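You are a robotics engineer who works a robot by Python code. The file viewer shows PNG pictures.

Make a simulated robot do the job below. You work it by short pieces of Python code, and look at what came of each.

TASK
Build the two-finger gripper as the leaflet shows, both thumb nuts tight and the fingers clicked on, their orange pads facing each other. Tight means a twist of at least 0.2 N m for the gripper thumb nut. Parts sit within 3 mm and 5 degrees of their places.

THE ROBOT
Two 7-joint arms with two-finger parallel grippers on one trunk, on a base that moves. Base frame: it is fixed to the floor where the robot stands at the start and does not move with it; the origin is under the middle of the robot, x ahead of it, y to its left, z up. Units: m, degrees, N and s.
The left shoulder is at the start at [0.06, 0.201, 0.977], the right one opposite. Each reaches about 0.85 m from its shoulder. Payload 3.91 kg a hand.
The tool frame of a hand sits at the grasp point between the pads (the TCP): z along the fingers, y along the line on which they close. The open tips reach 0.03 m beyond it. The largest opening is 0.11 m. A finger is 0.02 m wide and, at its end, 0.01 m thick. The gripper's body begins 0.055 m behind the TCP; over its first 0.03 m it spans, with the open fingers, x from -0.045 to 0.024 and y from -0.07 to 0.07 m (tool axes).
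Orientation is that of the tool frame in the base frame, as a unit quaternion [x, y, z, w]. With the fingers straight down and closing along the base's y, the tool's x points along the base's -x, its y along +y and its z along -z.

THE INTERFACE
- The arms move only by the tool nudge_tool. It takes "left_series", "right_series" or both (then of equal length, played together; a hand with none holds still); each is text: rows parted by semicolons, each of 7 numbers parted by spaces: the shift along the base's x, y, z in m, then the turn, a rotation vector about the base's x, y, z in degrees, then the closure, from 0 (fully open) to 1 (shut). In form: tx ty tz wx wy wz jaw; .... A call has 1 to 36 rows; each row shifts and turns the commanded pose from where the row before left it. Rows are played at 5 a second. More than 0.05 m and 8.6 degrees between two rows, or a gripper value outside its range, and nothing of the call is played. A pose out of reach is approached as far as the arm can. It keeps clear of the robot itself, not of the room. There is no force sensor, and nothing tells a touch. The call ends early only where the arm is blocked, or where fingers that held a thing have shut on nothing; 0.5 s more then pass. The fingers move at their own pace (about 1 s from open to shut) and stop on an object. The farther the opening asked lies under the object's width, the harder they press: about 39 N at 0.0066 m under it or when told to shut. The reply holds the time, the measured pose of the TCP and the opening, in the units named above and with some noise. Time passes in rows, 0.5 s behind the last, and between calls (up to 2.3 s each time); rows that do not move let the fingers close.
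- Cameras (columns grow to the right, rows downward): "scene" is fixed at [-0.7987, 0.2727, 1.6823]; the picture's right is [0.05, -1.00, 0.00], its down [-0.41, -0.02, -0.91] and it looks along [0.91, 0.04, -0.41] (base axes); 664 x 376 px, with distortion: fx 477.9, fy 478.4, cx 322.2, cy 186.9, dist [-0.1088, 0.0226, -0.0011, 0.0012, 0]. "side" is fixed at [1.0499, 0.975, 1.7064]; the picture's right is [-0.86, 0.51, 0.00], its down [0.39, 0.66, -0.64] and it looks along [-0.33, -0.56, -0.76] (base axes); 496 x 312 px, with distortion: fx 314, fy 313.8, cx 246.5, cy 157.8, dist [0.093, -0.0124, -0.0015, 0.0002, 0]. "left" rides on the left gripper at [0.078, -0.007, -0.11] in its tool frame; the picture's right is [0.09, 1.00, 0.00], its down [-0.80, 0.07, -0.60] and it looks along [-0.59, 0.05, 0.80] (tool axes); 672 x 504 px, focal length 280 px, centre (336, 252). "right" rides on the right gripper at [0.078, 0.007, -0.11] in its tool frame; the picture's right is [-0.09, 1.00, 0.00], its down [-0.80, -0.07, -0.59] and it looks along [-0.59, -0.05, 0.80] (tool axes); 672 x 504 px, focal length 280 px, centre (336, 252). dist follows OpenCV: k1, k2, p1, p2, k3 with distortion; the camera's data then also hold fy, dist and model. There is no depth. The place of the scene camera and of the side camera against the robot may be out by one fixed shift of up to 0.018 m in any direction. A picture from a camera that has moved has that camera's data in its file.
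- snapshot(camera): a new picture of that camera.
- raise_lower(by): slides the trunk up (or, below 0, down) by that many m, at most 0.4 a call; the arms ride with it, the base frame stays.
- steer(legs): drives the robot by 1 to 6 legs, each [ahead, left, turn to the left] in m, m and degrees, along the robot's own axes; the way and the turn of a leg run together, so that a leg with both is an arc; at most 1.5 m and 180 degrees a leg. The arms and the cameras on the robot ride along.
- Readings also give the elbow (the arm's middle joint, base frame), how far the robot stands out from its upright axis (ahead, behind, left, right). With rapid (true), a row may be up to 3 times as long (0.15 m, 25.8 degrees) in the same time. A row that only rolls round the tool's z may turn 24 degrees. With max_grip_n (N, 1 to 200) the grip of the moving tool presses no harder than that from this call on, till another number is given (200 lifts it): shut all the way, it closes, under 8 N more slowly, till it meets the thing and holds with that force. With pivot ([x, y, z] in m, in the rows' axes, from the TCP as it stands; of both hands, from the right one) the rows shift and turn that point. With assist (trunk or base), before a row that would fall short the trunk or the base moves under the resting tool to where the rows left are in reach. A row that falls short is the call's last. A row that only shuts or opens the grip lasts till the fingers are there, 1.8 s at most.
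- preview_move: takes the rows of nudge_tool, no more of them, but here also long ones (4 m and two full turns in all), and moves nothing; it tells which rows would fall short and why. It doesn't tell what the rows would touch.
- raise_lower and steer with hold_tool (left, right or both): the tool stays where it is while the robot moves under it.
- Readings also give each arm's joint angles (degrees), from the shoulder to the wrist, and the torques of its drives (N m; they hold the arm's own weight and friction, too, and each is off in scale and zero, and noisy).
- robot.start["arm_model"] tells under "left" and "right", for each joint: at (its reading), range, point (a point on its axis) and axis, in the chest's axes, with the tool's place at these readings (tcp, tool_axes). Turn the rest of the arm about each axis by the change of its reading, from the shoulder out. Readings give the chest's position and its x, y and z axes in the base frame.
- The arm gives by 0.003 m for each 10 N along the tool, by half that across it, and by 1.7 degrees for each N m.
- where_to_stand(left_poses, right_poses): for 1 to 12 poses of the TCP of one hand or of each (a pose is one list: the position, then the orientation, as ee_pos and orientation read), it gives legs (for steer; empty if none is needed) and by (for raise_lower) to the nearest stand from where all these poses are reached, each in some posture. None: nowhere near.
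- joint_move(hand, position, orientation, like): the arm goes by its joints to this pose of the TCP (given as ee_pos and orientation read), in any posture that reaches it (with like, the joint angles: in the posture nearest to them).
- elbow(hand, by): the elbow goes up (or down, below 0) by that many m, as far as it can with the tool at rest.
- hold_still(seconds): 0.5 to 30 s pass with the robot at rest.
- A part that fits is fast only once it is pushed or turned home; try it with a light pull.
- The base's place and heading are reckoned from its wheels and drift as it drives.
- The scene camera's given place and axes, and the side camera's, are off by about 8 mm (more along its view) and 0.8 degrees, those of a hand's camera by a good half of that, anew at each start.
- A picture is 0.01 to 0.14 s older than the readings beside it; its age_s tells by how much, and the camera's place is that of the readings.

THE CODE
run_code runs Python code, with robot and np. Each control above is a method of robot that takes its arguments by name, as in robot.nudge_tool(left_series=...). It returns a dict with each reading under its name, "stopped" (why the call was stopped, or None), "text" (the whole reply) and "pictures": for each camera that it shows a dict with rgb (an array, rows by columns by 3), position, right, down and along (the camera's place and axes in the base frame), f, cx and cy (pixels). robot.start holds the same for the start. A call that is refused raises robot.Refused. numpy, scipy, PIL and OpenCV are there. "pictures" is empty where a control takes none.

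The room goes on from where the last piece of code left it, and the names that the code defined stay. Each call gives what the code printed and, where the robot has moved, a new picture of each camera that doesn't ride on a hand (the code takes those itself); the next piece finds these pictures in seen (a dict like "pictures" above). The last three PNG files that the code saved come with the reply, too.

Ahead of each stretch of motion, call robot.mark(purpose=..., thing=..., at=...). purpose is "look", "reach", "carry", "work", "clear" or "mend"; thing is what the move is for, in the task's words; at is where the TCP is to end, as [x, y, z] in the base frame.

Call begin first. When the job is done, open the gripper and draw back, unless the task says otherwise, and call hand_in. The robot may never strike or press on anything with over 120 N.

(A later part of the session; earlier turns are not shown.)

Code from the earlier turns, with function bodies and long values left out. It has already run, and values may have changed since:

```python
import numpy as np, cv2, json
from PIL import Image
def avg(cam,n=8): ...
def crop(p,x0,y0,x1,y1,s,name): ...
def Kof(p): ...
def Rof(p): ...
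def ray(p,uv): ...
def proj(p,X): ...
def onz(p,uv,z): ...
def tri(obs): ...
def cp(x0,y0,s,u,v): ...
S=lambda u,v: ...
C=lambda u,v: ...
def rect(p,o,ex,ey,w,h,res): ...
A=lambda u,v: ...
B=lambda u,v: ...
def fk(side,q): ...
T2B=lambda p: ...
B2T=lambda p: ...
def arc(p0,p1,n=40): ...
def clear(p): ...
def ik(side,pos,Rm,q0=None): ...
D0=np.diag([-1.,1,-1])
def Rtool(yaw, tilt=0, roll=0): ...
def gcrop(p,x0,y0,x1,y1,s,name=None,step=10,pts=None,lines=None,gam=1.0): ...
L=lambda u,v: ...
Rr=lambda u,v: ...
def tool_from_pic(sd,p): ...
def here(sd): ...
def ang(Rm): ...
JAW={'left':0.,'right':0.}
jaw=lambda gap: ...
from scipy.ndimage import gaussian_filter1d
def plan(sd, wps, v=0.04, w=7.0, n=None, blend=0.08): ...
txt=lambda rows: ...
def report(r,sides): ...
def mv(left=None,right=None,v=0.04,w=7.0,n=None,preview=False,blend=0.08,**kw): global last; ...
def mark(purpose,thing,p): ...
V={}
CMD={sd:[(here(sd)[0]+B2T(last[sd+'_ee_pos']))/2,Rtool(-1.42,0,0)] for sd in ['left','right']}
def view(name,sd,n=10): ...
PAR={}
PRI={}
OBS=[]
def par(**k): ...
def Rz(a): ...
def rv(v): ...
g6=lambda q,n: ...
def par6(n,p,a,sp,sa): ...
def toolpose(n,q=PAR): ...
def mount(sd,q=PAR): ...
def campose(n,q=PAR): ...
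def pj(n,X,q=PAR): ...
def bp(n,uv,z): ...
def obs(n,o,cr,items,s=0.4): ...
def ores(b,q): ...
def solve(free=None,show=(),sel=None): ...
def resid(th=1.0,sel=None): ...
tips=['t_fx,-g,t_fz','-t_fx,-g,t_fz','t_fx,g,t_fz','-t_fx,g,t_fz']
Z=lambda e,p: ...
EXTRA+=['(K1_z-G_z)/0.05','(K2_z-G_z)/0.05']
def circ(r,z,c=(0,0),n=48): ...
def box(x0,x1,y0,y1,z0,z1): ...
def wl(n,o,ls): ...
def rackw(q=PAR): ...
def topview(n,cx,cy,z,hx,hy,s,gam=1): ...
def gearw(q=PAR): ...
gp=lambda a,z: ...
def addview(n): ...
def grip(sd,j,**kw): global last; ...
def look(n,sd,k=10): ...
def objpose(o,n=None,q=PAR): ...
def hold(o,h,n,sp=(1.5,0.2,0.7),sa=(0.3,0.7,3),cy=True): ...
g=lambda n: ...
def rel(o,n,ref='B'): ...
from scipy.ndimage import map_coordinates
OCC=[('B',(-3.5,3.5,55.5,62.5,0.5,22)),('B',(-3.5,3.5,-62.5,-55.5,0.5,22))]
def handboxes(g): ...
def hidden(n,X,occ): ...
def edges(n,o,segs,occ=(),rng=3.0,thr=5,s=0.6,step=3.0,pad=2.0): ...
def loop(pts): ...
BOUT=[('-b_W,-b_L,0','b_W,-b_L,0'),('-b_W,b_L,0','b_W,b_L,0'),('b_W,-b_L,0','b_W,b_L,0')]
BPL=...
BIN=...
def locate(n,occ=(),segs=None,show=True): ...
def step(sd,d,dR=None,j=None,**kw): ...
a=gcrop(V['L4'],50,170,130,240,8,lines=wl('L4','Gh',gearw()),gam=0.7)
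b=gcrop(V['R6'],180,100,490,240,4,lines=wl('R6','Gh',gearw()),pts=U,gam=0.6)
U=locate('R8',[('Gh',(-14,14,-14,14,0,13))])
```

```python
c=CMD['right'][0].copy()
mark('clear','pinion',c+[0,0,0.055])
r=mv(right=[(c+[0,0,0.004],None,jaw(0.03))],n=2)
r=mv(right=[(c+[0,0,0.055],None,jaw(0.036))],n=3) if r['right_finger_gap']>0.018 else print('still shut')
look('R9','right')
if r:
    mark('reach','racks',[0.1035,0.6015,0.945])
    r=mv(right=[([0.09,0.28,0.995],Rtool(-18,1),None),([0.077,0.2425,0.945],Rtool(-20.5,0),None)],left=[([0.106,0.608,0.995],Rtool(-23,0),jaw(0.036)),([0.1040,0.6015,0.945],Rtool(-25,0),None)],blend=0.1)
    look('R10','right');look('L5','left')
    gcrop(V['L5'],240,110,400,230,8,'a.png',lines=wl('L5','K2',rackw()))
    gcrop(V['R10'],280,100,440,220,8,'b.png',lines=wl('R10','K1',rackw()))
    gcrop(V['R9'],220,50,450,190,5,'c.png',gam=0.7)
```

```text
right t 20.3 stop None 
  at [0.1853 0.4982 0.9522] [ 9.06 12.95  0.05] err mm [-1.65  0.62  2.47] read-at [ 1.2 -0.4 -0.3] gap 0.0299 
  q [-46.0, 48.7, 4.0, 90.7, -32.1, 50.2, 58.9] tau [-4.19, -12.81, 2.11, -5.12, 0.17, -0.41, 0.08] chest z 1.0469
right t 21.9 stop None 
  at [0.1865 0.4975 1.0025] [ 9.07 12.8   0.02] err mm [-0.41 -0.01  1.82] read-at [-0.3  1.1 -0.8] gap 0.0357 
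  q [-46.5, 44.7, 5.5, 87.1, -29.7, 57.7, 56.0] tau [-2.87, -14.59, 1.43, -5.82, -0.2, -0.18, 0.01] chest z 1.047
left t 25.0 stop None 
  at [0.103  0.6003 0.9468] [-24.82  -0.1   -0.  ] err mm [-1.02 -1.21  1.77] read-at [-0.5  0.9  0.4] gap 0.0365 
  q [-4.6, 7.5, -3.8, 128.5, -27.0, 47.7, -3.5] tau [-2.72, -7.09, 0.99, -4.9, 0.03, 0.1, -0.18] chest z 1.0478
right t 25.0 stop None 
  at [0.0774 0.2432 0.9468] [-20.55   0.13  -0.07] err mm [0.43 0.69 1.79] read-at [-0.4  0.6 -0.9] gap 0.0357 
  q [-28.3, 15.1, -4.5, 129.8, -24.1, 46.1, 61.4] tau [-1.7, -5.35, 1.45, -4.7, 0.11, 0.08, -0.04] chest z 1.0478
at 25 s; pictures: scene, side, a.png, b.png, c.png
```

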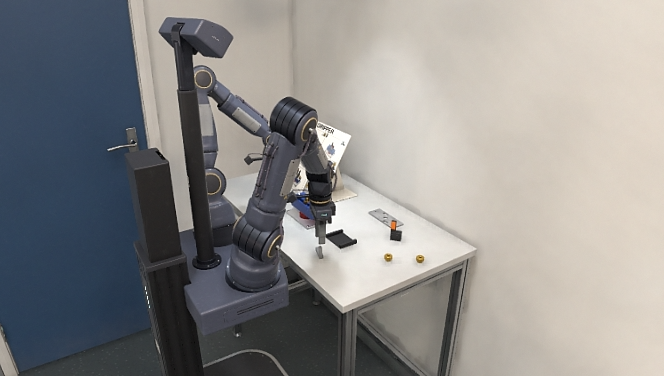

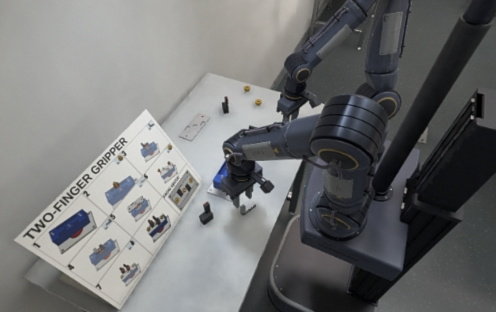

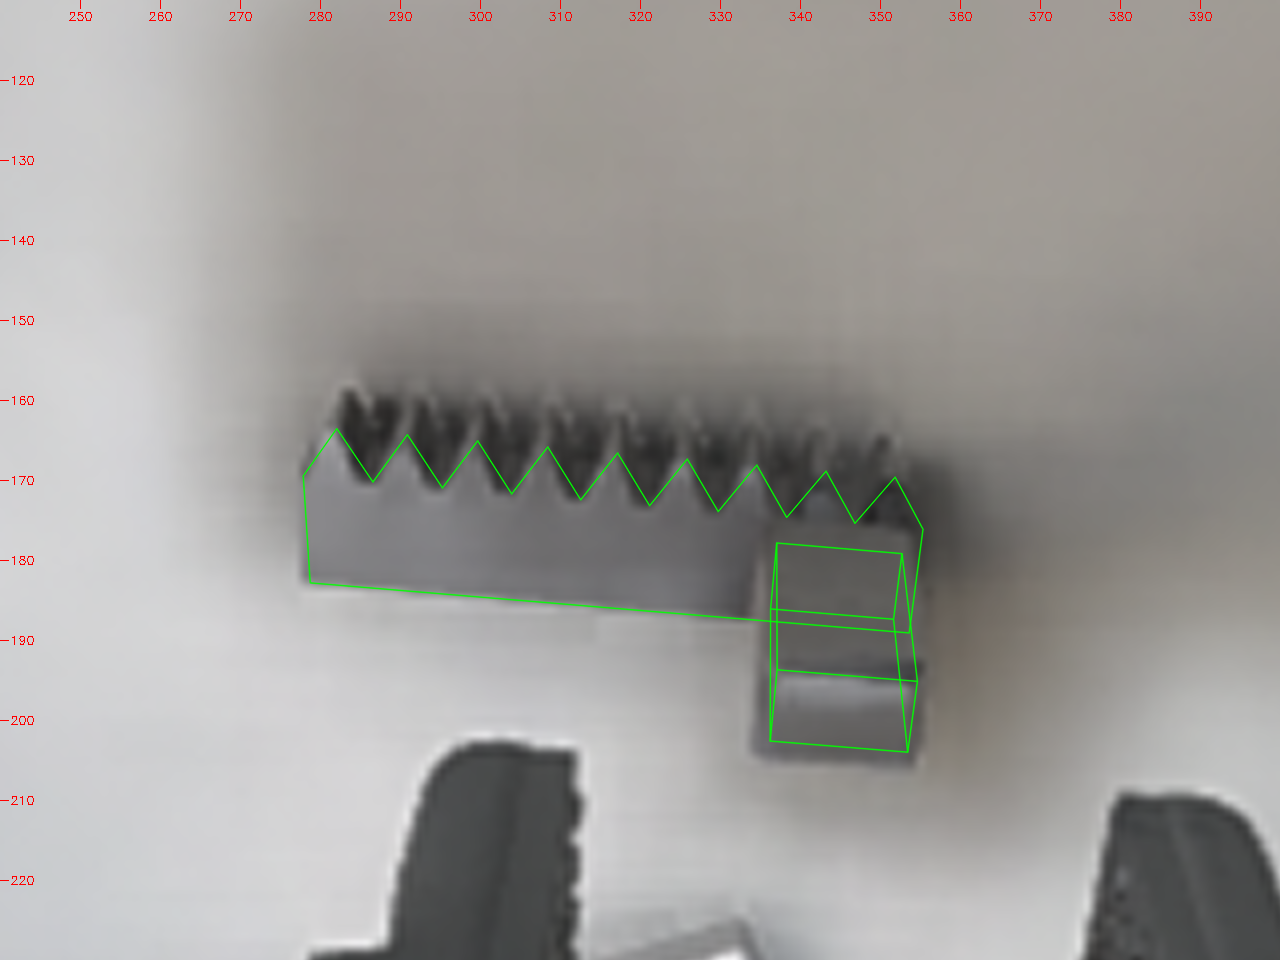

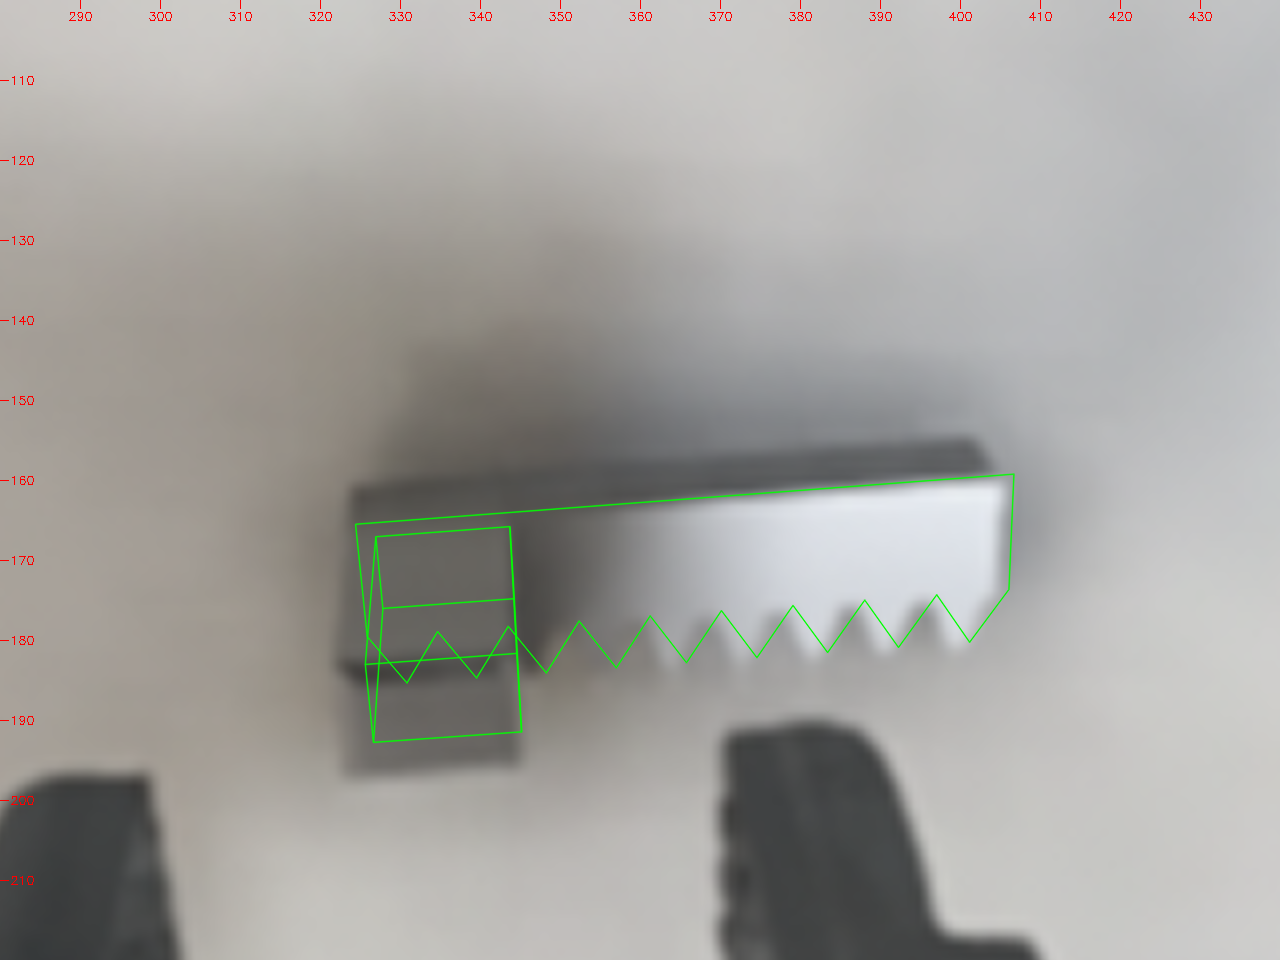

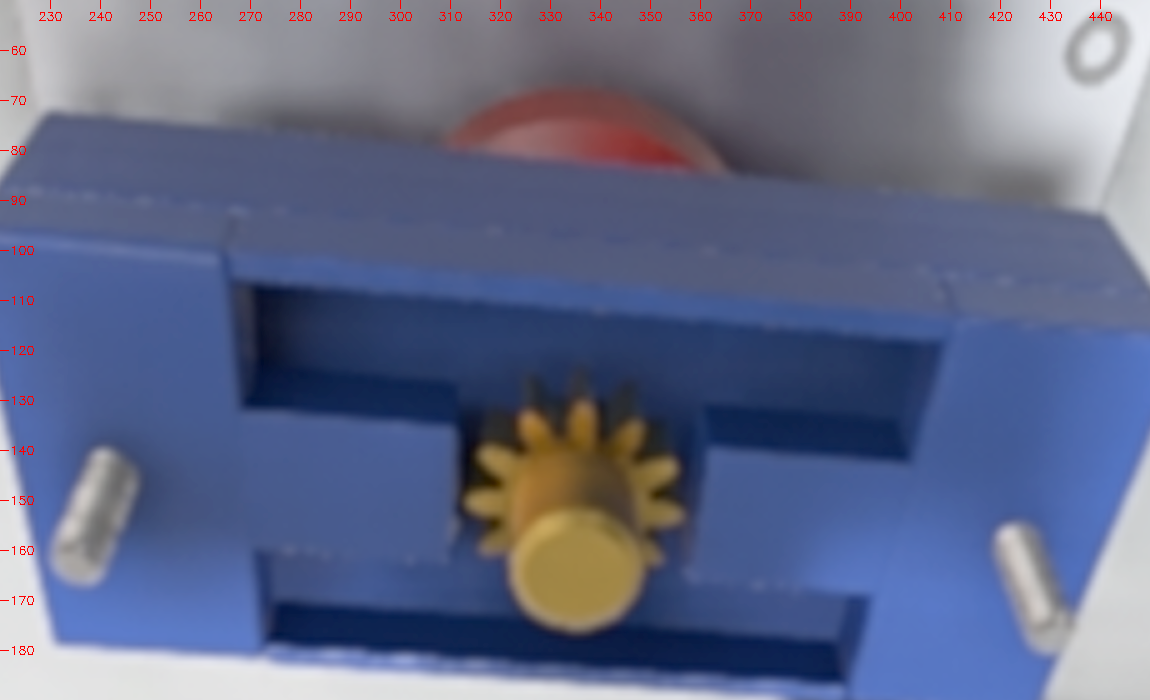

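```python
class TD(dict):
    def __getitem__(s,k): s.used.add(k); return dict.__getitem__(s,k)
def solve(free=None,show=(),sel=None,quiet=False):
    B=[b for b in OBS if sel is None or sel(b)]
    def mk(b):
        def f(q):
            r=ores(b,q).ravel()/b['s']; return b.get('w',1)*np.sign(r)*np.sqrt(2*2.25*(np.sqrt(1+r*r/2.25)-1))
        return f
    F=[mk(b) for b in B]+[(lambda q,e=e:np.array([eval(e,{},q)])) for e in EXTRA]
    names=[k for k in PRI if PRI[k][1]>0 and (free is None or any(k==f or k.startswith(f+'_') for f in free))]
    ix={k:i for i,k in enumerate(names)}; dep=[]
    for f in F:
        t=TD(PAR);t.used=set();f(t);dep.append([k for k in t.used if k in ix])
    m=np.array([PRI[k][0] for k in names]); s=np.array([PRI[k][1] for k in names]); q=dict(PAR)
    for it in range(25):
        x=np.array([q[k] for k in names]); H=np.diag(1/s**2); gr=(x-m)/s**2; c=(((x-m)/s)**2).sum();N=0
        for f,d in zip(F,dep):
            if not d: continue
            r=f(q);J=[]
            for k in d:
                q[k]+=1e-4;J.append((f(q)-r)/1e-4);q[k]-=1e-4
            J=np.array(J);i=[ix[k] for k in d];H[np.ix_(i,i)]+=J@J.T;gr[i]+=J@r;c+=r@r;N+=len(r)
        dx=-np.linalg.solve(H,gr)*(0.6 if it<3 else 0.9); q.update(zip(names,x+dx))
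        if np.abs(dx).max()<0.003: break
    PAR.update({k:q[k] for k in names}); sg=dict(zip(names,np.sqrt(np.diag(np.linalg.inv(H)))))
    if show: print('chi2',round(c,1),'n',N)
    for f_ in show: print(' '.join(f'{k}={PAR[k]:.2f}({sg.get(k,0):.2f})' for k in PRI if (k==f_ or k.startswith(f_+'_')) and k in sg))
for b in OBS:
    if 'nrm' in b: b['w']=0.6
par(k_A=(4.2,1),k_B=(7,1))
it=[('k_w,-k_l,k_h',303,582),('-k_a,-k_b,k_H',772,673),('-k_a,k_b,k_H',910,686),('k_A,k_B,k_H-1',917,768),('k_A,-k_B,k_H-1',752,756),('-k_A,k_B,k_H-1',925,662)]
it+=[(f'k_root,k_y0-{7.5-i}*k_p,k_h',*p) for i,p in enumerate([(371,483),(440,489),(509,495),(578,501),(647,507)])]
obs('L5','K2',(240,110,8),it,0.5)
it=[('k_w,-k_l,0',975,436),('k_w,k_B,0',349,484),('k_w,-k_l,k_h',1008,475),('-k_A,k_B,k_H-1',342,778),('-k_A,-k_B,k_H-1',523,767),('k_A,k_B,k_H-1',332,659)]
it+=[(f'k_tip,k_y0-{8-i}*k_p,k_h',*p) for i,p in enumerate([(958,651),(887,656),(816,660),(745,665),(674,670)])]
obs('R10','K1',(280,100,8),it,0.5)
obs('L5','tool',(240,110,8),Z([tips[0],tips[2]],[(578,752),(1118,793)]))
obs('R10','tool',(280,100,8),Z([tips[0],tips[2]],[(151,773),(723,732)]))
U=locate('R9',[('B',(-14,14,-14,14,-11,0.5)),('B',(-8,8,-8,8,0,16))]); OBS[-1]['w']=0.6
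obs('R9','B',(220,50,5),[('0,-b_s,b_sH',78,569),('0,b_s,b_sH',1049,639),('-b_kW,b_kL,b_kz',1097,48)],0.6)
par6('Gp',objpose('B')[0]-[0,0,11.6],[0,0,0],1,[0,0,5]); EXTRA.append('(Gp_z-B_z+b_D)/0.1')
obs('R9','Gp',(220,50,5),[(gp(a,z),u,v) for a,z,u,v in [(180,0,582,366),(180,'g_h',585,399),(210,'g_h',526,410),(240,'g_h',478,447),(270,'g_h',464,499),(150,'g_h',640,420),(120,'g_h',680,463),(90,'g_h',684,515)]]+[('0,0,g_H',577,575)],0.4)
solve(show=['left','right','t','B','b','K1','K2','k','Gp','g','R10','L5']); resid(1.0)
print(rel('Gp','R9'),rel('Gh','R8'))
OCC+=[('B',(-14,14,-14,14,-11,0.5)),('B',(-8,8,-8,8,0,16))]
print(rel('tool','L5','K2'),rel('tool','R10','K1'))
```

```text
chi2 107.2 n 210
R9_x=-0.19(0.12) R9_y=0.12(0.14) R9_z=-0.79(0.13) R9_a=-0.04(0.06) R9_b=0.02(0.06) R9_c=0.05(0.05) R9_g=17.85(0.50)
R9 B edges 210 rms 0.49
chi2 389.5 n 1225
left_x=2.84(0.27) left_y=-4.51(0.20) left_z=0.19(0.45) left_a=0.23(0.06) left_b=-0.01(0.07) left_c=0.24(0.06)
right_x=-6.96(0.25) right_y=-0.87(0.13) right_z=7.50(0.44) right_a=0.24(0.05) right_b=-0.18(0.08) right_c=-0.51(0.05)
t_fx=9.43(0.07) t_fz=30.05(0.41) t_sx=22.83(0.56) t_sz=-61.94(0.60) t_1=24.98(0.27) t_2=45.50(0.49)
B_x=189.58(0.27) B_y=499.35(0.18) B_z=917.45(0.44) B_a=-0.02(0.04) B_b=-0.00(0.05) B_c=-0.64(0.05)
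b_L=71.51(0.10) b_W=27.58(0.06) b_pL=42.01(0.09) b_pW=24.77(0.06) b_iW=9.56(0.05) b_iL=16.22(0.08) b_D=11.39(0.18) b_s=58.87(0.13) b_sH=21.74(0.24) b_pin=-2.31(0.72) b_qL=79.34(0.13) b_qW=49.32(0.13) b_qz=-62.91(0.22) b_kL=70.99(0.14) b_kW=41.03(0.12) b_kz=-61.88(0.23) b_H=39.71(0.18)
K1_x=77.44(0.36) K1_y=242.52(0.33) K1_z=847.37(0.63) K1_c=159.49(0.30)
K2_x=103.45(0.34) K2_y=601.97(0.31) K2_z=847.36(0.63) K2_c=-25.03(0.31)
k_w=4.94(0.27) k_l=49.09(0.25) k_h=11.38(0.46) k_H=40.26(0.55) k_a=3.21(0.14) k_b=5.75(0.14) k_tip=-10.05(0.18) k_root=-5.35(0.23) k_y0=4.18(0.18) k_p=6.28(0.02) k_A=4.90(0.15) k_B=6.99(0.14)
Gp_x=189.13(0.32) Gp_y=499.21(0.23) Gp_z=906.07(0.47) Gp_c=-0.37(0.50)
g_H=27.35(0.25) g_R=13.86(0.07) g_h=12.10(0.18)
R10_x=-0.03(0.34) R10_y=0.72(0.34) R10_z=-0.34(0.45) R10_a=0.02(0.07) R10_b=-0.00(0.07) R10_c=-0.00(0.07) R10_g=18.32(0.15)
L5_x=0.07(0.31) L5_y=0.33(0.30) L5_z=0.29(0.45) L5_a=-0.01(0.07) L5_b=0.01(0.07) L5_c=0.00(0.07) L5_g=18.77(0.16)
L2 B 0,-b_s,b_sH [-1.5  0.7]
R5 B -b_W,b_L,0 [0.5 1.2]
L3 Gh g_R*-0.8660,g_R*0.5000,g_h [ 1.8 -0.7]
L3 otool -t_fx,7.3,t_fz [-4.7 -4. ]
R6 B edges 163 rms 0.35
R7 B edges 165 rms 0.4
R8 B edges 165 rms 0.43
R9 B edges 210 rms 0.44
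R9 Gp g_R*-1.0000,g_R*0.0000,0 [ 0.2 -1.8]
R9 Gp g_R*-0.5000,g_R*-0.8660,g_h [1.2 0.3]
R9 Gp g_R*-0.5000,g_R*0.8660,g_h [-1.2 -0. ]
(array([ -0.4446,  -0.1468, -11.3801]), array([0.2717, 0.003 , 0.0219])) (array([  0.2476,   0.059 , -11.5718]), array([ 0.1558,  0.3118, -0.1288]))
(array([-0.2273, -1.0781, 99.9167]), array([0.2009, 0.2107, 0.0029])) (array([ 0.8067, -1.5019, 98.6364]), array([-179.9904,    0.061 ,    0.0175]))
at 25 s; pictures: none, as the robot has not moved
```

```python
def corr(n,o,ref,tp,tR=None):
    # new command that brings object o (seen in view n) to place tp, turn tR in the frame of ref
    sd=V[n]['sd']; p,Rm=toolpose(n); t,Ro=objpose(o,n); tb,Rb=objpose(ref,n)
    if o=='tool': Ro=Ro@D0
    dR=np.eye(3) if tR is None else Rb@tR@Ro.T
    pn=tb+Rb@np.array(tp,float)+dR@(p-t)
    return V[n]['cmd'][0]+(pn-p)/1000, dR@V[n]['cmd'][1]
a=corr('L5','tool','K2',[0.5,0,53],Rz(0)); b=corr('R10','tool','K1',[0.5,0,53],Rz(180))
mark('reach','racks',a[0])
r=mv(left=[(*a,jaw(0.026))],right=[(*b,jaw(0.026))],n=4)
look('R11','right');look('L6','left')
r=robot.nudge_tool(left_series='0 0 0 0 0 0 1',right_series='0 0 0 0 0 0 1'); last=r; JAW.update(left=1.,right=1.); report(r,['left','right'])
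look('R12','right');look('L7','left')
def rackw(q=PAR):
    pr=[(q['k_w'],-q['k_l'])]
    for i in range(8,-1,-1):
        y=q['k_y0']-i*q['k_p']; pr+=[(-5,y-2.4),(-9.5,y-0.8),(-9.5,y+0.8),(-5,y+2.4)]
    pr+=[(-5,7),(q['k_w'],7),pr[0]]
    return [np.array([(*p,q['k_h']) for p in pr])]+box(-q['k_A'],q['k_A'],-q['k_B'],q['k_B'],q['k_h'],q['k_H']-1)[1:2]
Image.fromarray(np.vstack([gcrop(V[n],245,175,385,250,8,lines=wl(n,'K2',rackw()) if n=='L6' else None) for n in('L6','L7')])).save('a.png')
Image.fromarray(np.vstack([gcrop(V[n],295,165,435,240,8,lines=wl(n,'K1',rackw()) if n=='R11' else None) for n in('R11','R12')])).save('b.png')
```

```text
left t 26.2 stop None 
  at [0.1028 0.6016 0.8999] [-25.16   0.32  -0.26] err mm [-2.29 -0.52  1.82] read-at [ 1.5 -0.2 -0. ] gap 0.0273 
  q [-2.6, 15.1, -6.3, 131.3, -31.5, 36.6, -1.3] tau [-2.72, -8.36, 0.81, -4.19, -0.01, 0.12, -0.16] chest z 1.0478
right t 26.2 stop None 
  at [0.0747 0.2417 0.901 ] [-20.49  -0.03   0.01] err mm [-2.02  0.75  1.6 ] read-at [-0.2  0.2 -0.2] gap 0.0272 
  q [-27.2, 22.6, -7.1, 132.8, -28.4, 35.4, 64.3] tau [-2.45, -7.58, 1.0, -3.54, 0.0, 0.02, 0.01] chest z 1.0478
left t 27.4 stop None 
  at [0.1024 0.6016 0.9003] [-25.17   0.27  -0.28] err mm [-2.76 -0.52  2.25] read-at [ 1.5 -0.3 -0. ] gap 0.0131 
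  q [-2.6, 15.0, -6.2, 131.3, -31.4, 36.7, -1.3] tau [-3.27, -8.36, 0.74, -3.69, 0.03, 0.08, -0.17] chest z 1.0478
right t 27.4 stop None 
  at [0.0751 0.2418 0.9007] [-20.49  -0.08  -0.04] err mm [-1.67  0.84  1.33] read-at [-0.2  0.2 -0.1] gap 0.0127 
  q [-27.2, 22.7, -7.1, 132.7, -28.4, 35.5, 64.3] tau [-2.16, -7.43, 1.35, -3.64, 0.06, 0.03, -0.03] chest z 1.0478
at 27 s; pictures: scene, side, a.png, b.png
```

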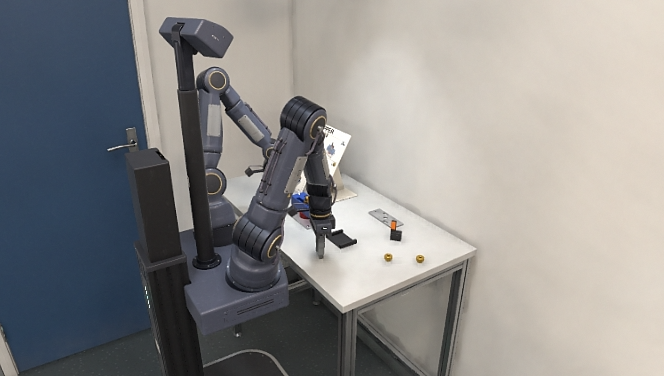

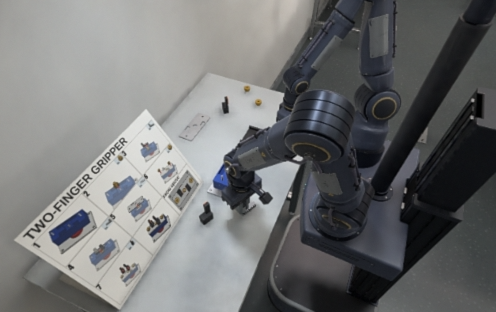

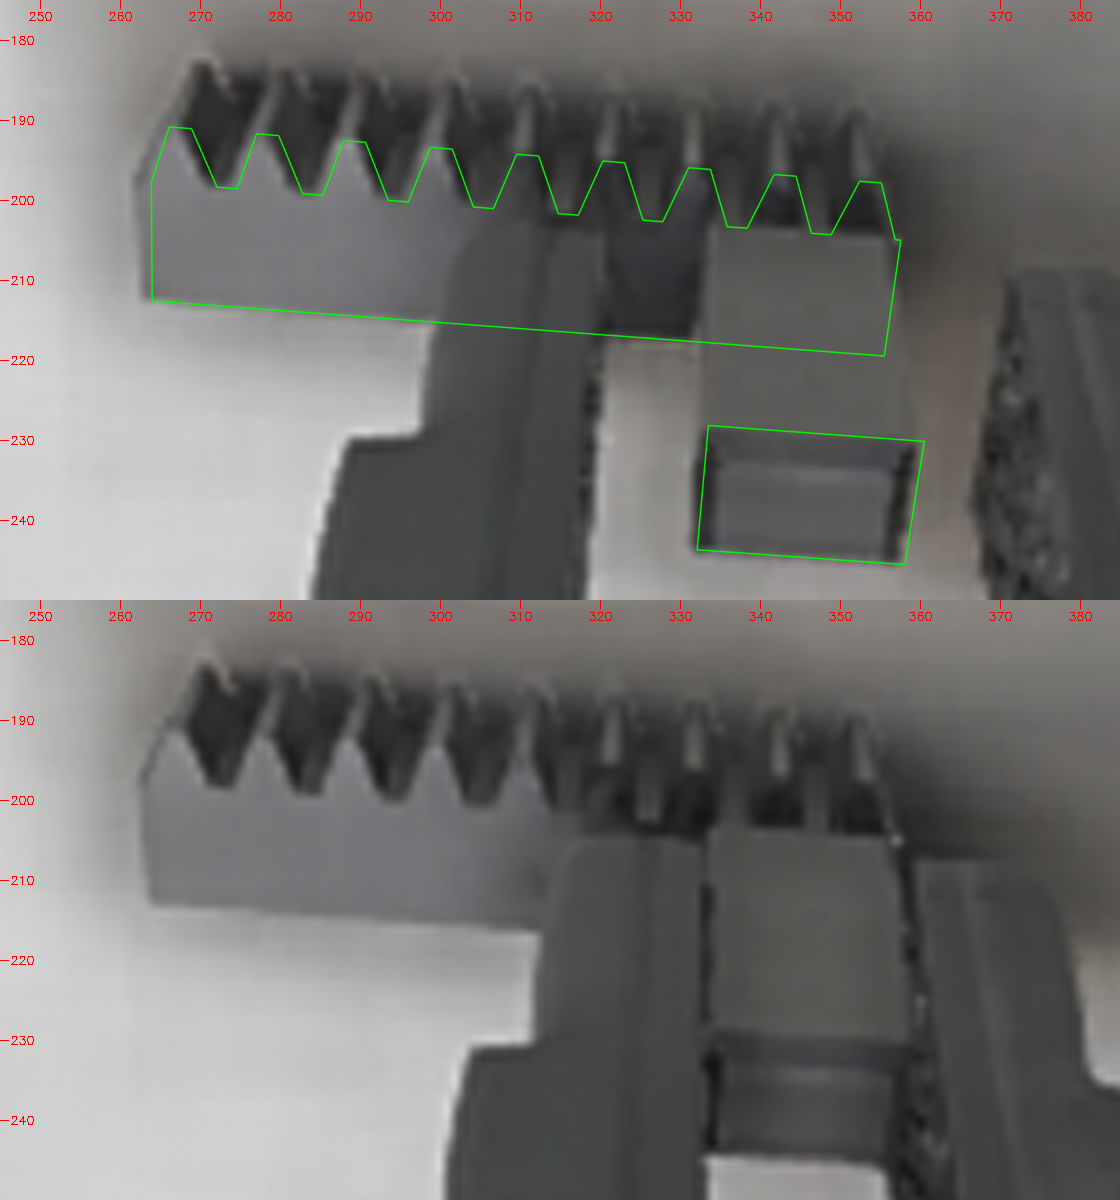

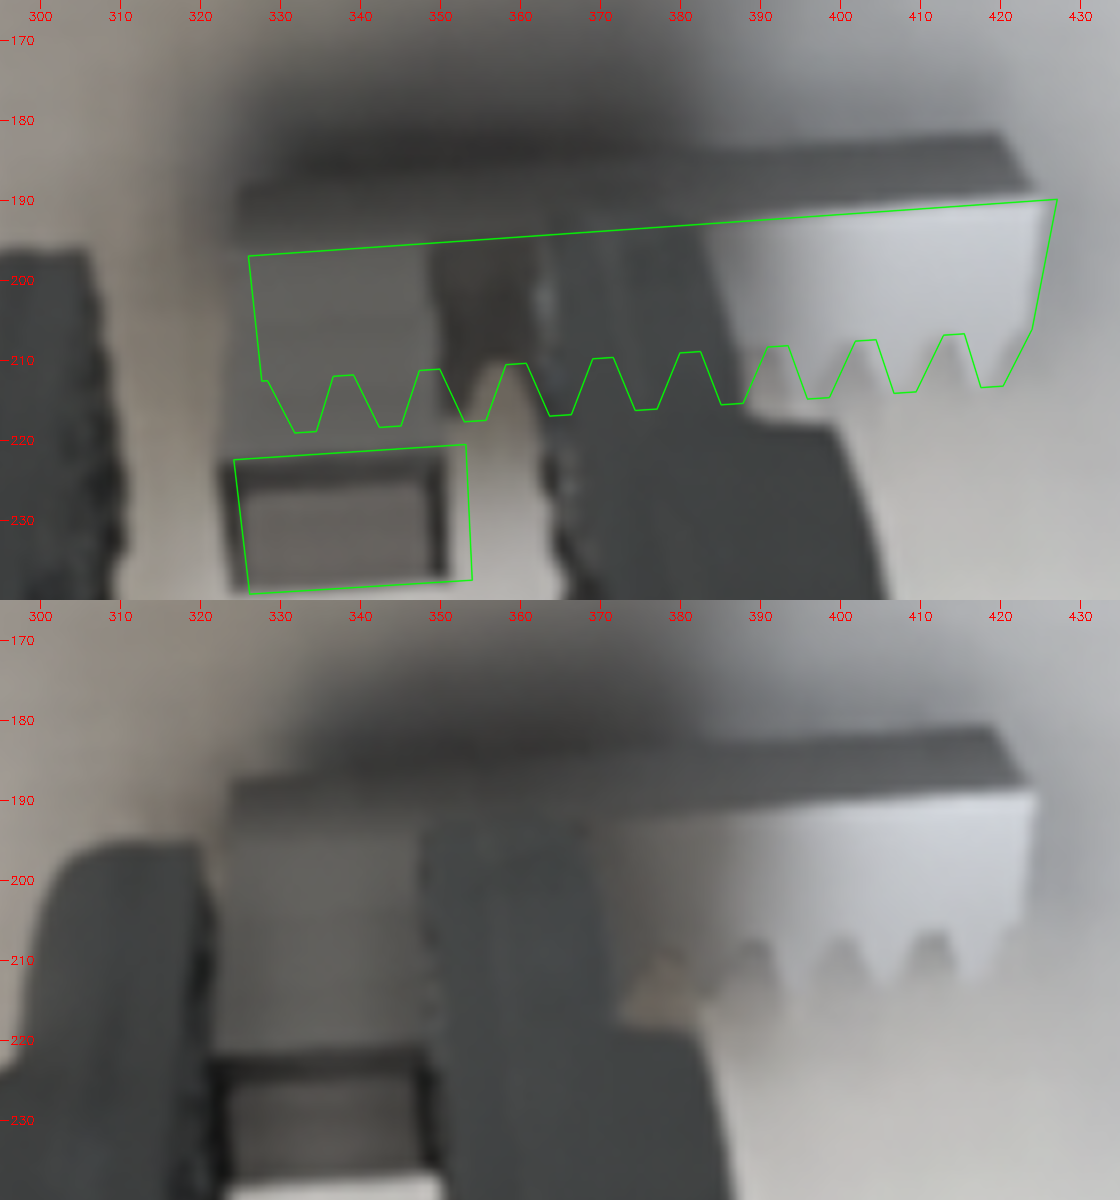

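```python
it=[('k_w,-k_l,k_h',141,299),('-k_a,-k_b,k_H',717,460),('-k_a,k_b,k_H',898,473),('k_A,k_B,k_H-1',900,566),('k_A,-k_B,k_H-1',691,553),('-k_A,-k_B,k_h',708,226),('-k_A,k_B,k_h',892,238)]
it+=[(f'k_root,k_y0-{7.5-i}*k_p,k_h',*p) for i,p in enumerate([(220,187),(308,194),(394,201),(479,207)])]
it+=[(f'k_tip,k_y0-{2-i}*k_p,k_h',*p) for i,p in enumerate([(694,168),(779,174),(864,181)])]
obs('L6','K2',(245,175,8),it,0.4)
it=[('k_w,-k_l,0',1001,130),('k_w,k_B,0',236,184),('k_w,-k_l,k_h',1042,191),('-k_A,k_B,k_H-1',231,594),('-k_A,-k_B,k_H-1',450,579),('k_a,k_b,k_H',243,493),('k_a,-k_b,k_H',428,480)]
obs('R11','K1',(295,165,8),it,0.4)
solve(show=['k','K1','K2','L6','R11'])
hold('K2','K2h','L6',sp=(1,0.2,0.5),sa=(0.3,0.4,1));hold('K1','K1h','R11',sp=(1,0.2,0.5),sa=(0.3,0.4,1))
def goal(o,n,tp,tR,ref='B',bias=(-1.2,0,1.5)):
    # command for the tool so that o lands on tp,tR (bias: the arm's usual offset after a descent)
    p,Rm=toolpose(n); t,Ro=objpose(o,n); tb,Rb=objpose(ref,n)
    if o=='tool': Ro=Ro@D0
    dR=Rb@tR@Ro.T
    return (tb+Rb@np.array(tp,float)+dR@(p-t)-bias)/1000, dR@Rm
gl=goal('K2h','L7',[20.7,24,8],Rz(0),bias=(-1.2,-0.6,1.7)); print(gl[0],ang(gl[1]))
mark('carry','far rack',gl[0])
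cl=CMD['left'][0];cr=CMD['right'][0]
r=mv(left=[(cl+[0.005,-0.004,0.10],None,None),([*gl[0][:2],1.015],gl[1],None),(gl[0],None,None)],right=[(cr+[0.003,0.004,0.05],None,None),([0.15,0.345,1.0],Rtool(-0.6,0),None)],v=0.03,blend=0.07)
look('L8','left');look('R13','right');V['R13']['other']='L8';V['L8']['other']='R13'
RB=lambda o:[(o,(-10,5,-49,7,0,11.5)),(o,(-5,5,-7,7,0,40))]
U=locate('L8',RB('K2h'));U2=locate('R13',RB('K2h')+RB('K1h'))
print(rel('K2h','L8'))
gcrop(V['L8'],220,140,400,260,7.5,'a.png',lines=wl('L8','K2h',rackw()),pts=U,gam=0.7)
gcrop(V['R13'],460,170,620,280,8,'b.png',lines=wl('R13','K2h',rackw()),pts=U2,gam=0.7)
```

```text
chi2 411.2 n 1267
k_w=5.17(0.19) k_l=49.24(0.18) k_h=11.36(0.36) k_H=40.42(0.39) k_a=3.14(0.11) k_b=5.75(0.09) k_tip=-9.82(0.13) k_root=-5.08(0.17) k_y0=4.13(0.12) k_p=6.28(0.02) k_A=4.93(0.11) k_B=6.97(0.08)
K1_x=77.40(0.32) K1_y=242.21(0.28) K1_z=847.36(0.59) K1_c=159.44(0.21)
K2_x=103.26(0.31) K2_y=601.95(0.26) K2_z=847.35(0.59) K2_c=-25.19(0.24)
L6_x=-0.11(0.28) L6_y=0.36(0.26) L6_z=-0.09(0.38) L6_a=0.01(0.07) L6_b=-0.00(0.07) L6_c=-0.00(0.07) L6_g=13.65(0.50)
R11_x=0.45(0.31) R11_y=0.69(0.29) R11_z=0.13(0.39) R11_a=0.02(0.07) R11_b=-0.02(0.07) R11_c=-0.01(0.07) R11_g=13.60(0.50)
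in hand [ -0.416    0.1642 -52.4582] [ 0.203   0.2256 -0.    ] -0.03100782996517519
in hand [  2.3274   0.5304 -53.6519] [ 0.0035 -0.0472  0.    ] 179.92020837325438
[0.2119 0.5237 0.9762] [-0.6097  0.2259 -0.0209]
left t 30.2 stop None 
  at [0.2101 0.5232 0.9771] [-0.93  0.1   0.13] err mm [-1.78 -0.44  0.91] read-at [ 1.6 -0.3  1.1] gap 0.0131 
  q [-13.6, 23.7, -0.7, 105.1, -23.0, 58.0, 27.0] tau [-4.29, -12.82, 1.4, -6.29, 0.12, 0.18, -0.24] chest z 1.0478
right t 30.2 stop None 
  at [0.1495 0.3461 1.0013] [-0.63  0.09  0.03] err mm [-0.54  1.1   1.32] read-at [0.1 0.1 0.4] gap 0.0127 
  q [-33.0, 27.6, 3.9, 105.1, -20.4, 61.1, 47.8] tau [-2.71, -9.92, 1.81, -5.79, 0.15, 0.09, -0.05] chest z 1.0478
chi2 89.4 n 170
L8_x=0.22(0.10) L8_y=0.08(0.12) L8_z=0.00(0.14) L8_a=0.00(0.06) L8_b=0.06(0.06) L8_c=0.03(0.04) L8_g=6.55(0.50)
L8 B edges 170 rms 0.47
chi2 128.5 n 174
R13_x=0.05(0.20) R13_y=0.09(0.15) R13_z=0.05(0.26) R13_a=0.01(0.05) R13_b=-0.04(0.06) R13_c=0.16(0.05) R13_g=6.35(0.50)
R13 B edges 174 rms 0.59
(array([20.9008, 24.204 ,  7.7363]), array([-0.3246,  0.2665,  0.1354]))
at 30 s; pictures: scene, side, a.png, b.png
```

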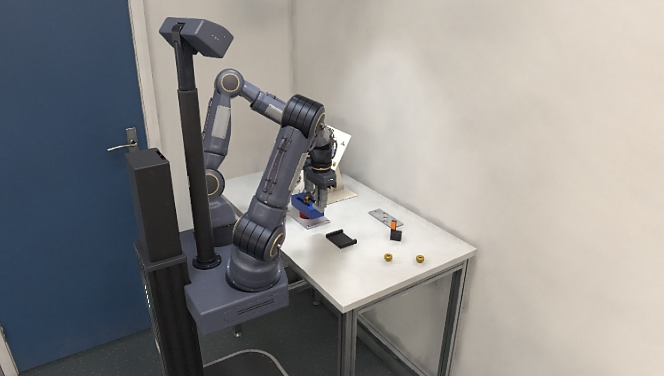

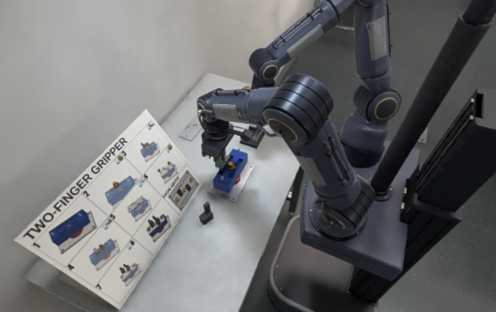

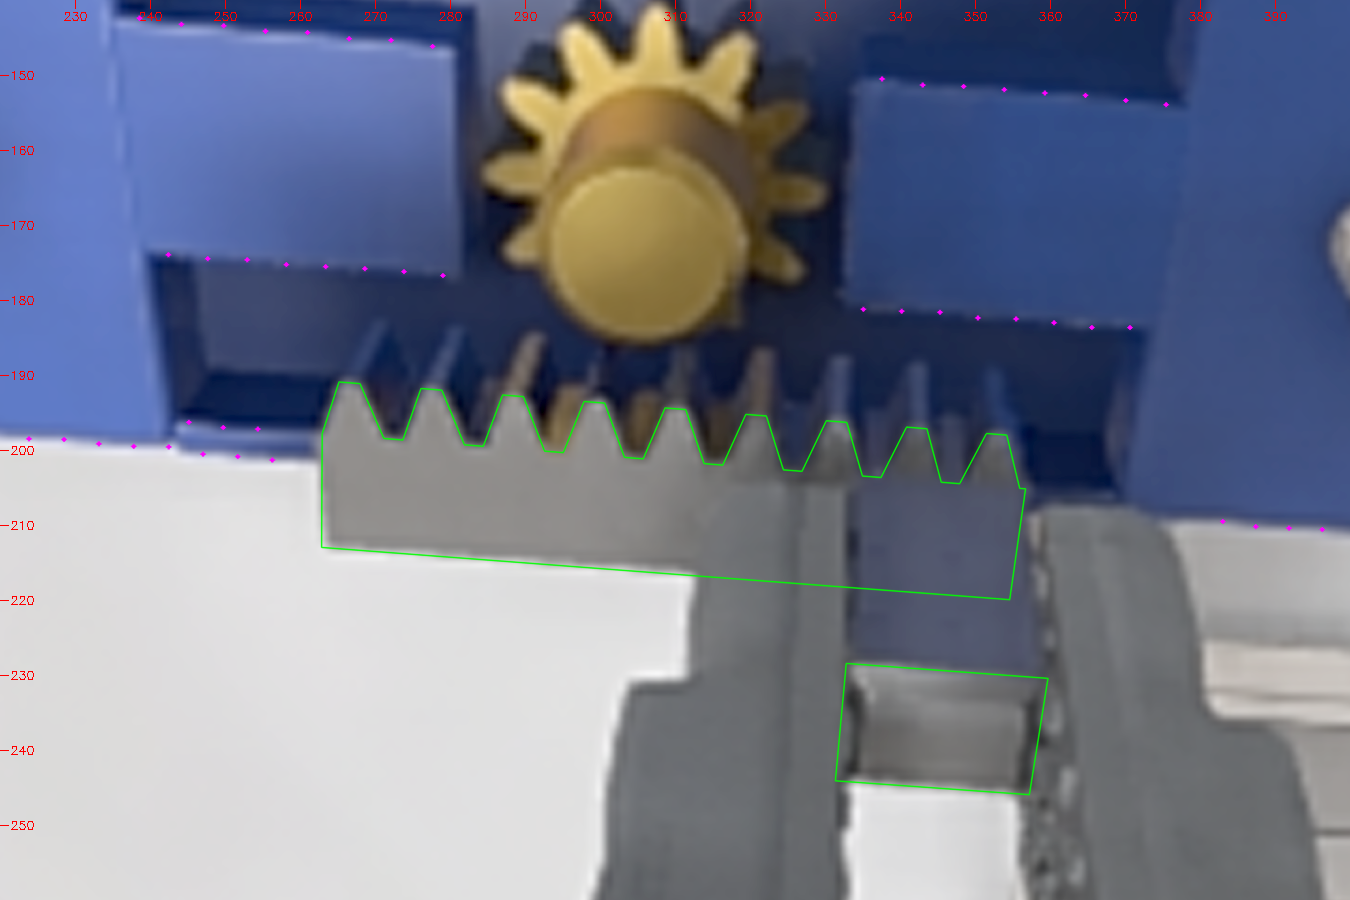

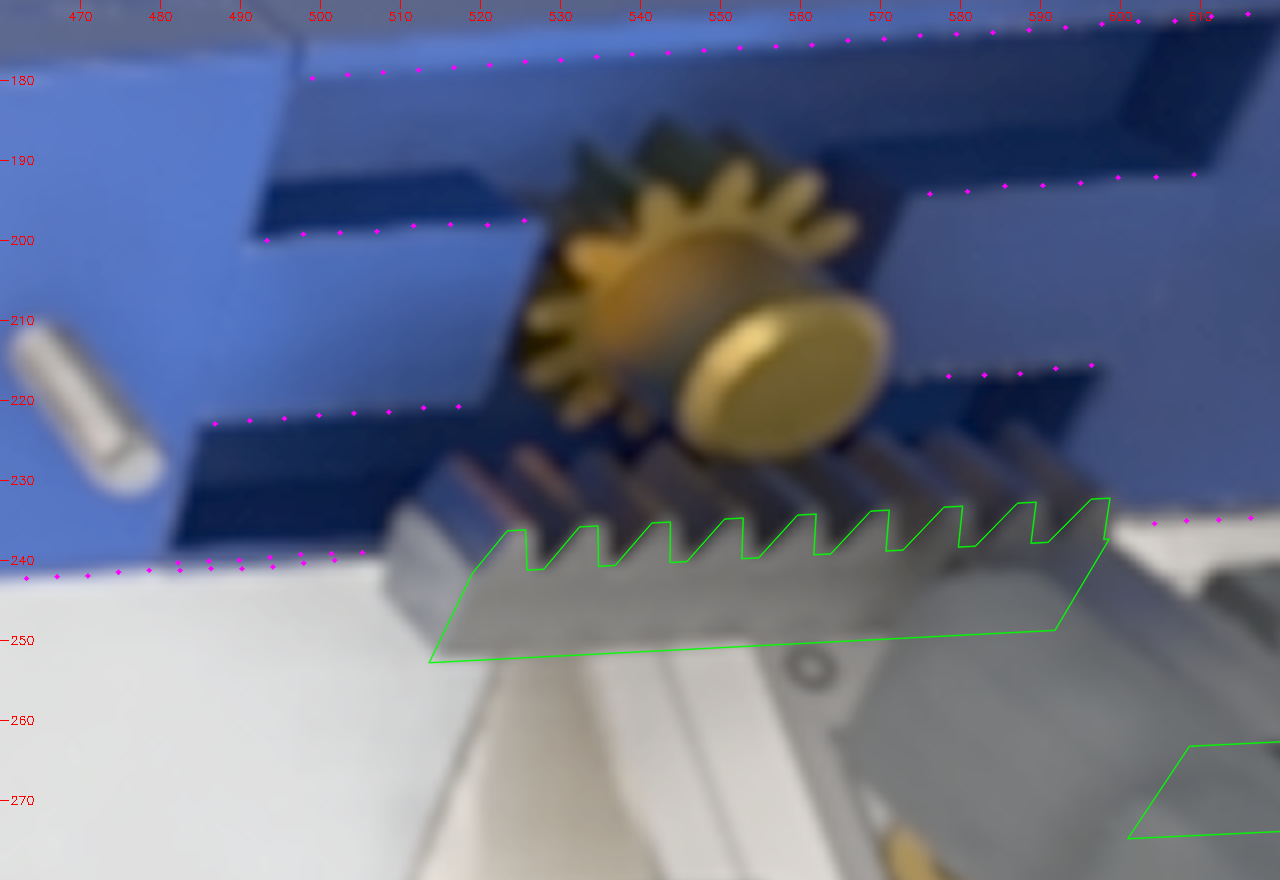

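```python
for b in OBS:
    if 'nrm' in b: b['w']=0.6
it=[('k_w,-k_l,k_h',328,546),('k_A,-k_B,k_H-1',846,781)][:1]
it+=[(f'k_root,k_y0-{7.5-i}*k_p,k_h',*p) for i,p in enumerate([(395,439),(477,445),(557,451),(637,457),(716,463)])]
it+=[(f'k_tip,k_y0-{8-i}*k_p,0',*p) for i,p in enumerate([(381,320),(459,326),(536,333)])]+[(f'k_tip,k_y0-{3-i}*k_p,0',*p) for i,p in enumerate([(766,349),(842,356),(917,362),(993,368)])]
obs('L8','K2h',(220,140,7.5),it,0.4)
obs('L7','K2h',(245,100,8),[('k_w,-k_l,k_h',148,904)]+[(f'k_tip,k_y0-{3-i}*k_p,k_h',*p) for i,p in enumerate([(611,764),(696,770),(780,777),(865,783)])],0.4)
obs('R13','K2h',(460,170,8),[('k_w,-k_l,k_h',443,657),('k_w,-k_l,0',378,588),('k_tip,k_y0-8*k_p,0',453,456),('k_tip,k_y0-7*k_p,0',523,451)]+[(f'k_root,k_y0-{7.5-i}*k_p,k_h',*p) for i,p in enumerate([(539,570),(610,566),(682,562),(753,558),(825,554)])],0.5)
obs('L8','Gp',(220,140,7.5),[(gp(a,z),u,v) for a,z,u,v in [(180,'g_h',658,2),(210,'g_h',568,19),(240,'g_h',502,84),(270,'g_h',482,174),(300,'g_h',504,260),(150,'g_h',748,34),(120,'g_h',808,106),(90,'g_h',829,194),(60,'g_h',804,276)]]+[('0,0,g_H',641,250)],0.4)
obs('R13','Gp',(460,170,8),[(gp(a,z),u,v) for a,z,u,v in [(180,'g_h',743,158),(150,'g_h',818,169),(120,'g_h',856,220),(210,'g_h',655,183)]]+[('0,0,g_H',790,383)],0.5)
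obs('R13','B',(460,170,8),[('0,-b_s,b_sH',131,472),('-b_iW,-b_pL,0',249,241),('b_iW,-b_pL,0',197,425),('b_pW,-b_pL,0',166,552),('b_iW,b_pL,0',1110,365),('-b_iW,b_pL,0',1212,171)],0.4)
solve(show=['left','right','B','b','k','K2h','Gp','g'])
print(rel('K2h','L8'),rel('Gp','L8'))
```

```text
chi2 541.7 n 1707
left_x=3.01(0.25) left_y=-4.58(0.18) left_z=-0.04(0.38) left_a=0.22(0.05) left_b=-0.03(0.06) left_c=0.23(0.05)
right_x=-6.79(0.24) right_y=-0.85(0.12) right_z=7.31(0.37) right_a=0.25(0.04) right_b=-0.22(0.07) right_c=-0.52(0.05)
B_x=189.45(0.24) B_y=499.27(0.16) B_z=917.62(0.37) B_a=-0.02(0.04) B_b=0.01(0.04) B_c=-0.66(0.05)
b_L=71.47(0.09) b_W=27.59(0.05) b_pL=42.01(0.08) b_pW=24.88(0.06) b_iW=9.59(0.04) b_iL=16.23(0.08) b_D=11.60(0.16) b_s=58.91(0.12) b_sH=21.82(0.21) b_pin=-2.32(0.72) b_qL=79.35(0.12) b_qW=49.31(0.13) b_qz=-62.89(0.21) b_kL=71.00(0.14) b_kW=41.03(0.12) b_kz=-61.91(0.23) b_H=39.79(0.17)
k_w=4.99(0.16) k_l=48.99(0.14) k_h=11.77(0.21) k_H=40.67(0.32) k_a=3.13(0.11) k_b=5.73(0.09) k_tip=-9.81(0.12) k_root=-5.13(0.15) k_y0=4.15(0.11) k_p=6.27(0.01) k_A=4.93(0.11) k_B=6.96(0.08)
K2h_x=-0.41(0.27) K2h_y=0.18(0.12) K2h_z=-52.53(0.37) K2h_a=-0.04(0.25) K2h_b=0.40(0.36) K2h_c=-0.14(0.23)
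Gp_x=189.48(0.25) Gp_y=499.25(0.17) Gp_z=905.99(0.39) Gp_c=-0.06(0.30)
g_H=27.04(0.22) g_R=14.04(0.06) g_h=11.90(0.16)
(array([20.8496, 24.373 ,  7.4566]), array([-0.4308,  0.3686,  0.0962])) (array([  0.0266,  -0.0147, -11.6321]), array([ 0.5986, -0.0095,  0.0202]))
at 30 s; pictures: none, as the robot has not moved
```

```python
a=corr('L8','K2h','B',[19.6,24.2,1.8],Rz(0)@rv([0,0.2,0]))
mark('carry','far rack',a[0]-[0,0,0.0135])
r=mv(left=[(*a,None)],n=2)
look('L9','left');U=locate('L9',RB('K2h'));print(rel('K2h','L9'))
```

```text
left t 30.8 stop None 
  at [0.2095 0.5231 0.9716] [-0.33  0.43 -0.17] err mm [-0.95 -0.55  0.98] read-at [-0.3  0.7  0.2] gap 0.0131 
  q [-13.5, 23.8, -1.0, 106.1, -23.2, 56.5, 27.6] tau [-4.27, -12.47, 1.11, -6.13, 0.04, 0.02, -0.21] chest z 1.0478
chi2 79.8 n 164
L9_x=0.59(0.09) L9_y=-0.05(0.11) L9_z=0.33(0.13) L9_a=-0.01(0.06) L9_b=0.06(0.06) L9_c=-0.02(0.04) L9_g=6.55(0.50)
L9 B edges 164 rms 0.45
(array([20.1161, 24.3904,  1.8679]), array([ 0.0933,  0.0828, -0.1709]))
at 31 s; pictures: scene, side
```

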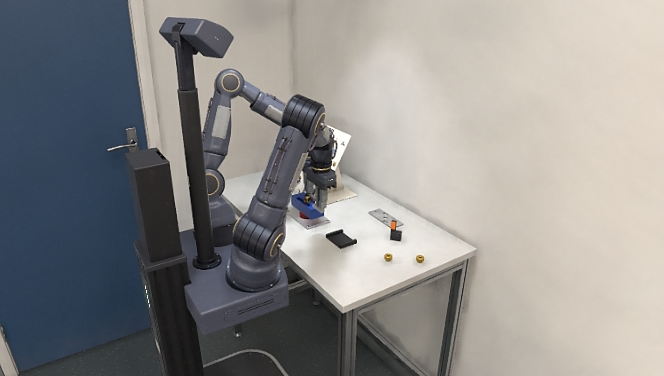

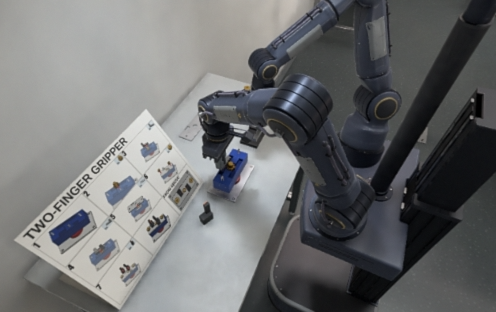

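```python
c=CMD['left'][0].copy()
r=mv(left=[(c+np.array([-0.5,-0.15,-1.0])/1000,None,None),(c+np.array([-0.5,-0.15,-5.5])/1000,None,None)],n=4,blend=0)
look('L10','left');U=locate('L10',RB('K2h'));print(rel('K2h','L10'))
gcrop(V['L10'],240,150,400,255,7,'a.png',lines=wl('L10','K2h',rackw()),gam=0.7)
```

```text
left t 31.8 stop None 
  at [0.2085 0.5232 0.9674] [-0.36  0.52 -0.11] err mm [-1.44 -0.22  2.31] read-at [-0.3  0.7 -0.2] gap 0.0131 
  q [-13.4, 24.1, -1.1, 106.7, -23.5, 55.3, 27.8] tau [-4.43, -11.61, 1.23, -5.68, 0.19, 0.33, -0.18] chest z 1.0478
chi2 63.6 n 162
L10_x=0.92(0.09) L10_y=-0.16(0.11) L10_z=-0.36(0.13) L10_a=0.02(0.06) L10_b=0.07(0.06) L10_c=-0.07(0.04) L10_g=6.55(0.50)
L10 B edges 162 rms 0.38
(array([19.5616, 24.4119, -3.2093]), array([ 0.1066, -0.0556, -0.1781]))
at 32 s; pictures: scene, side, a.png
```

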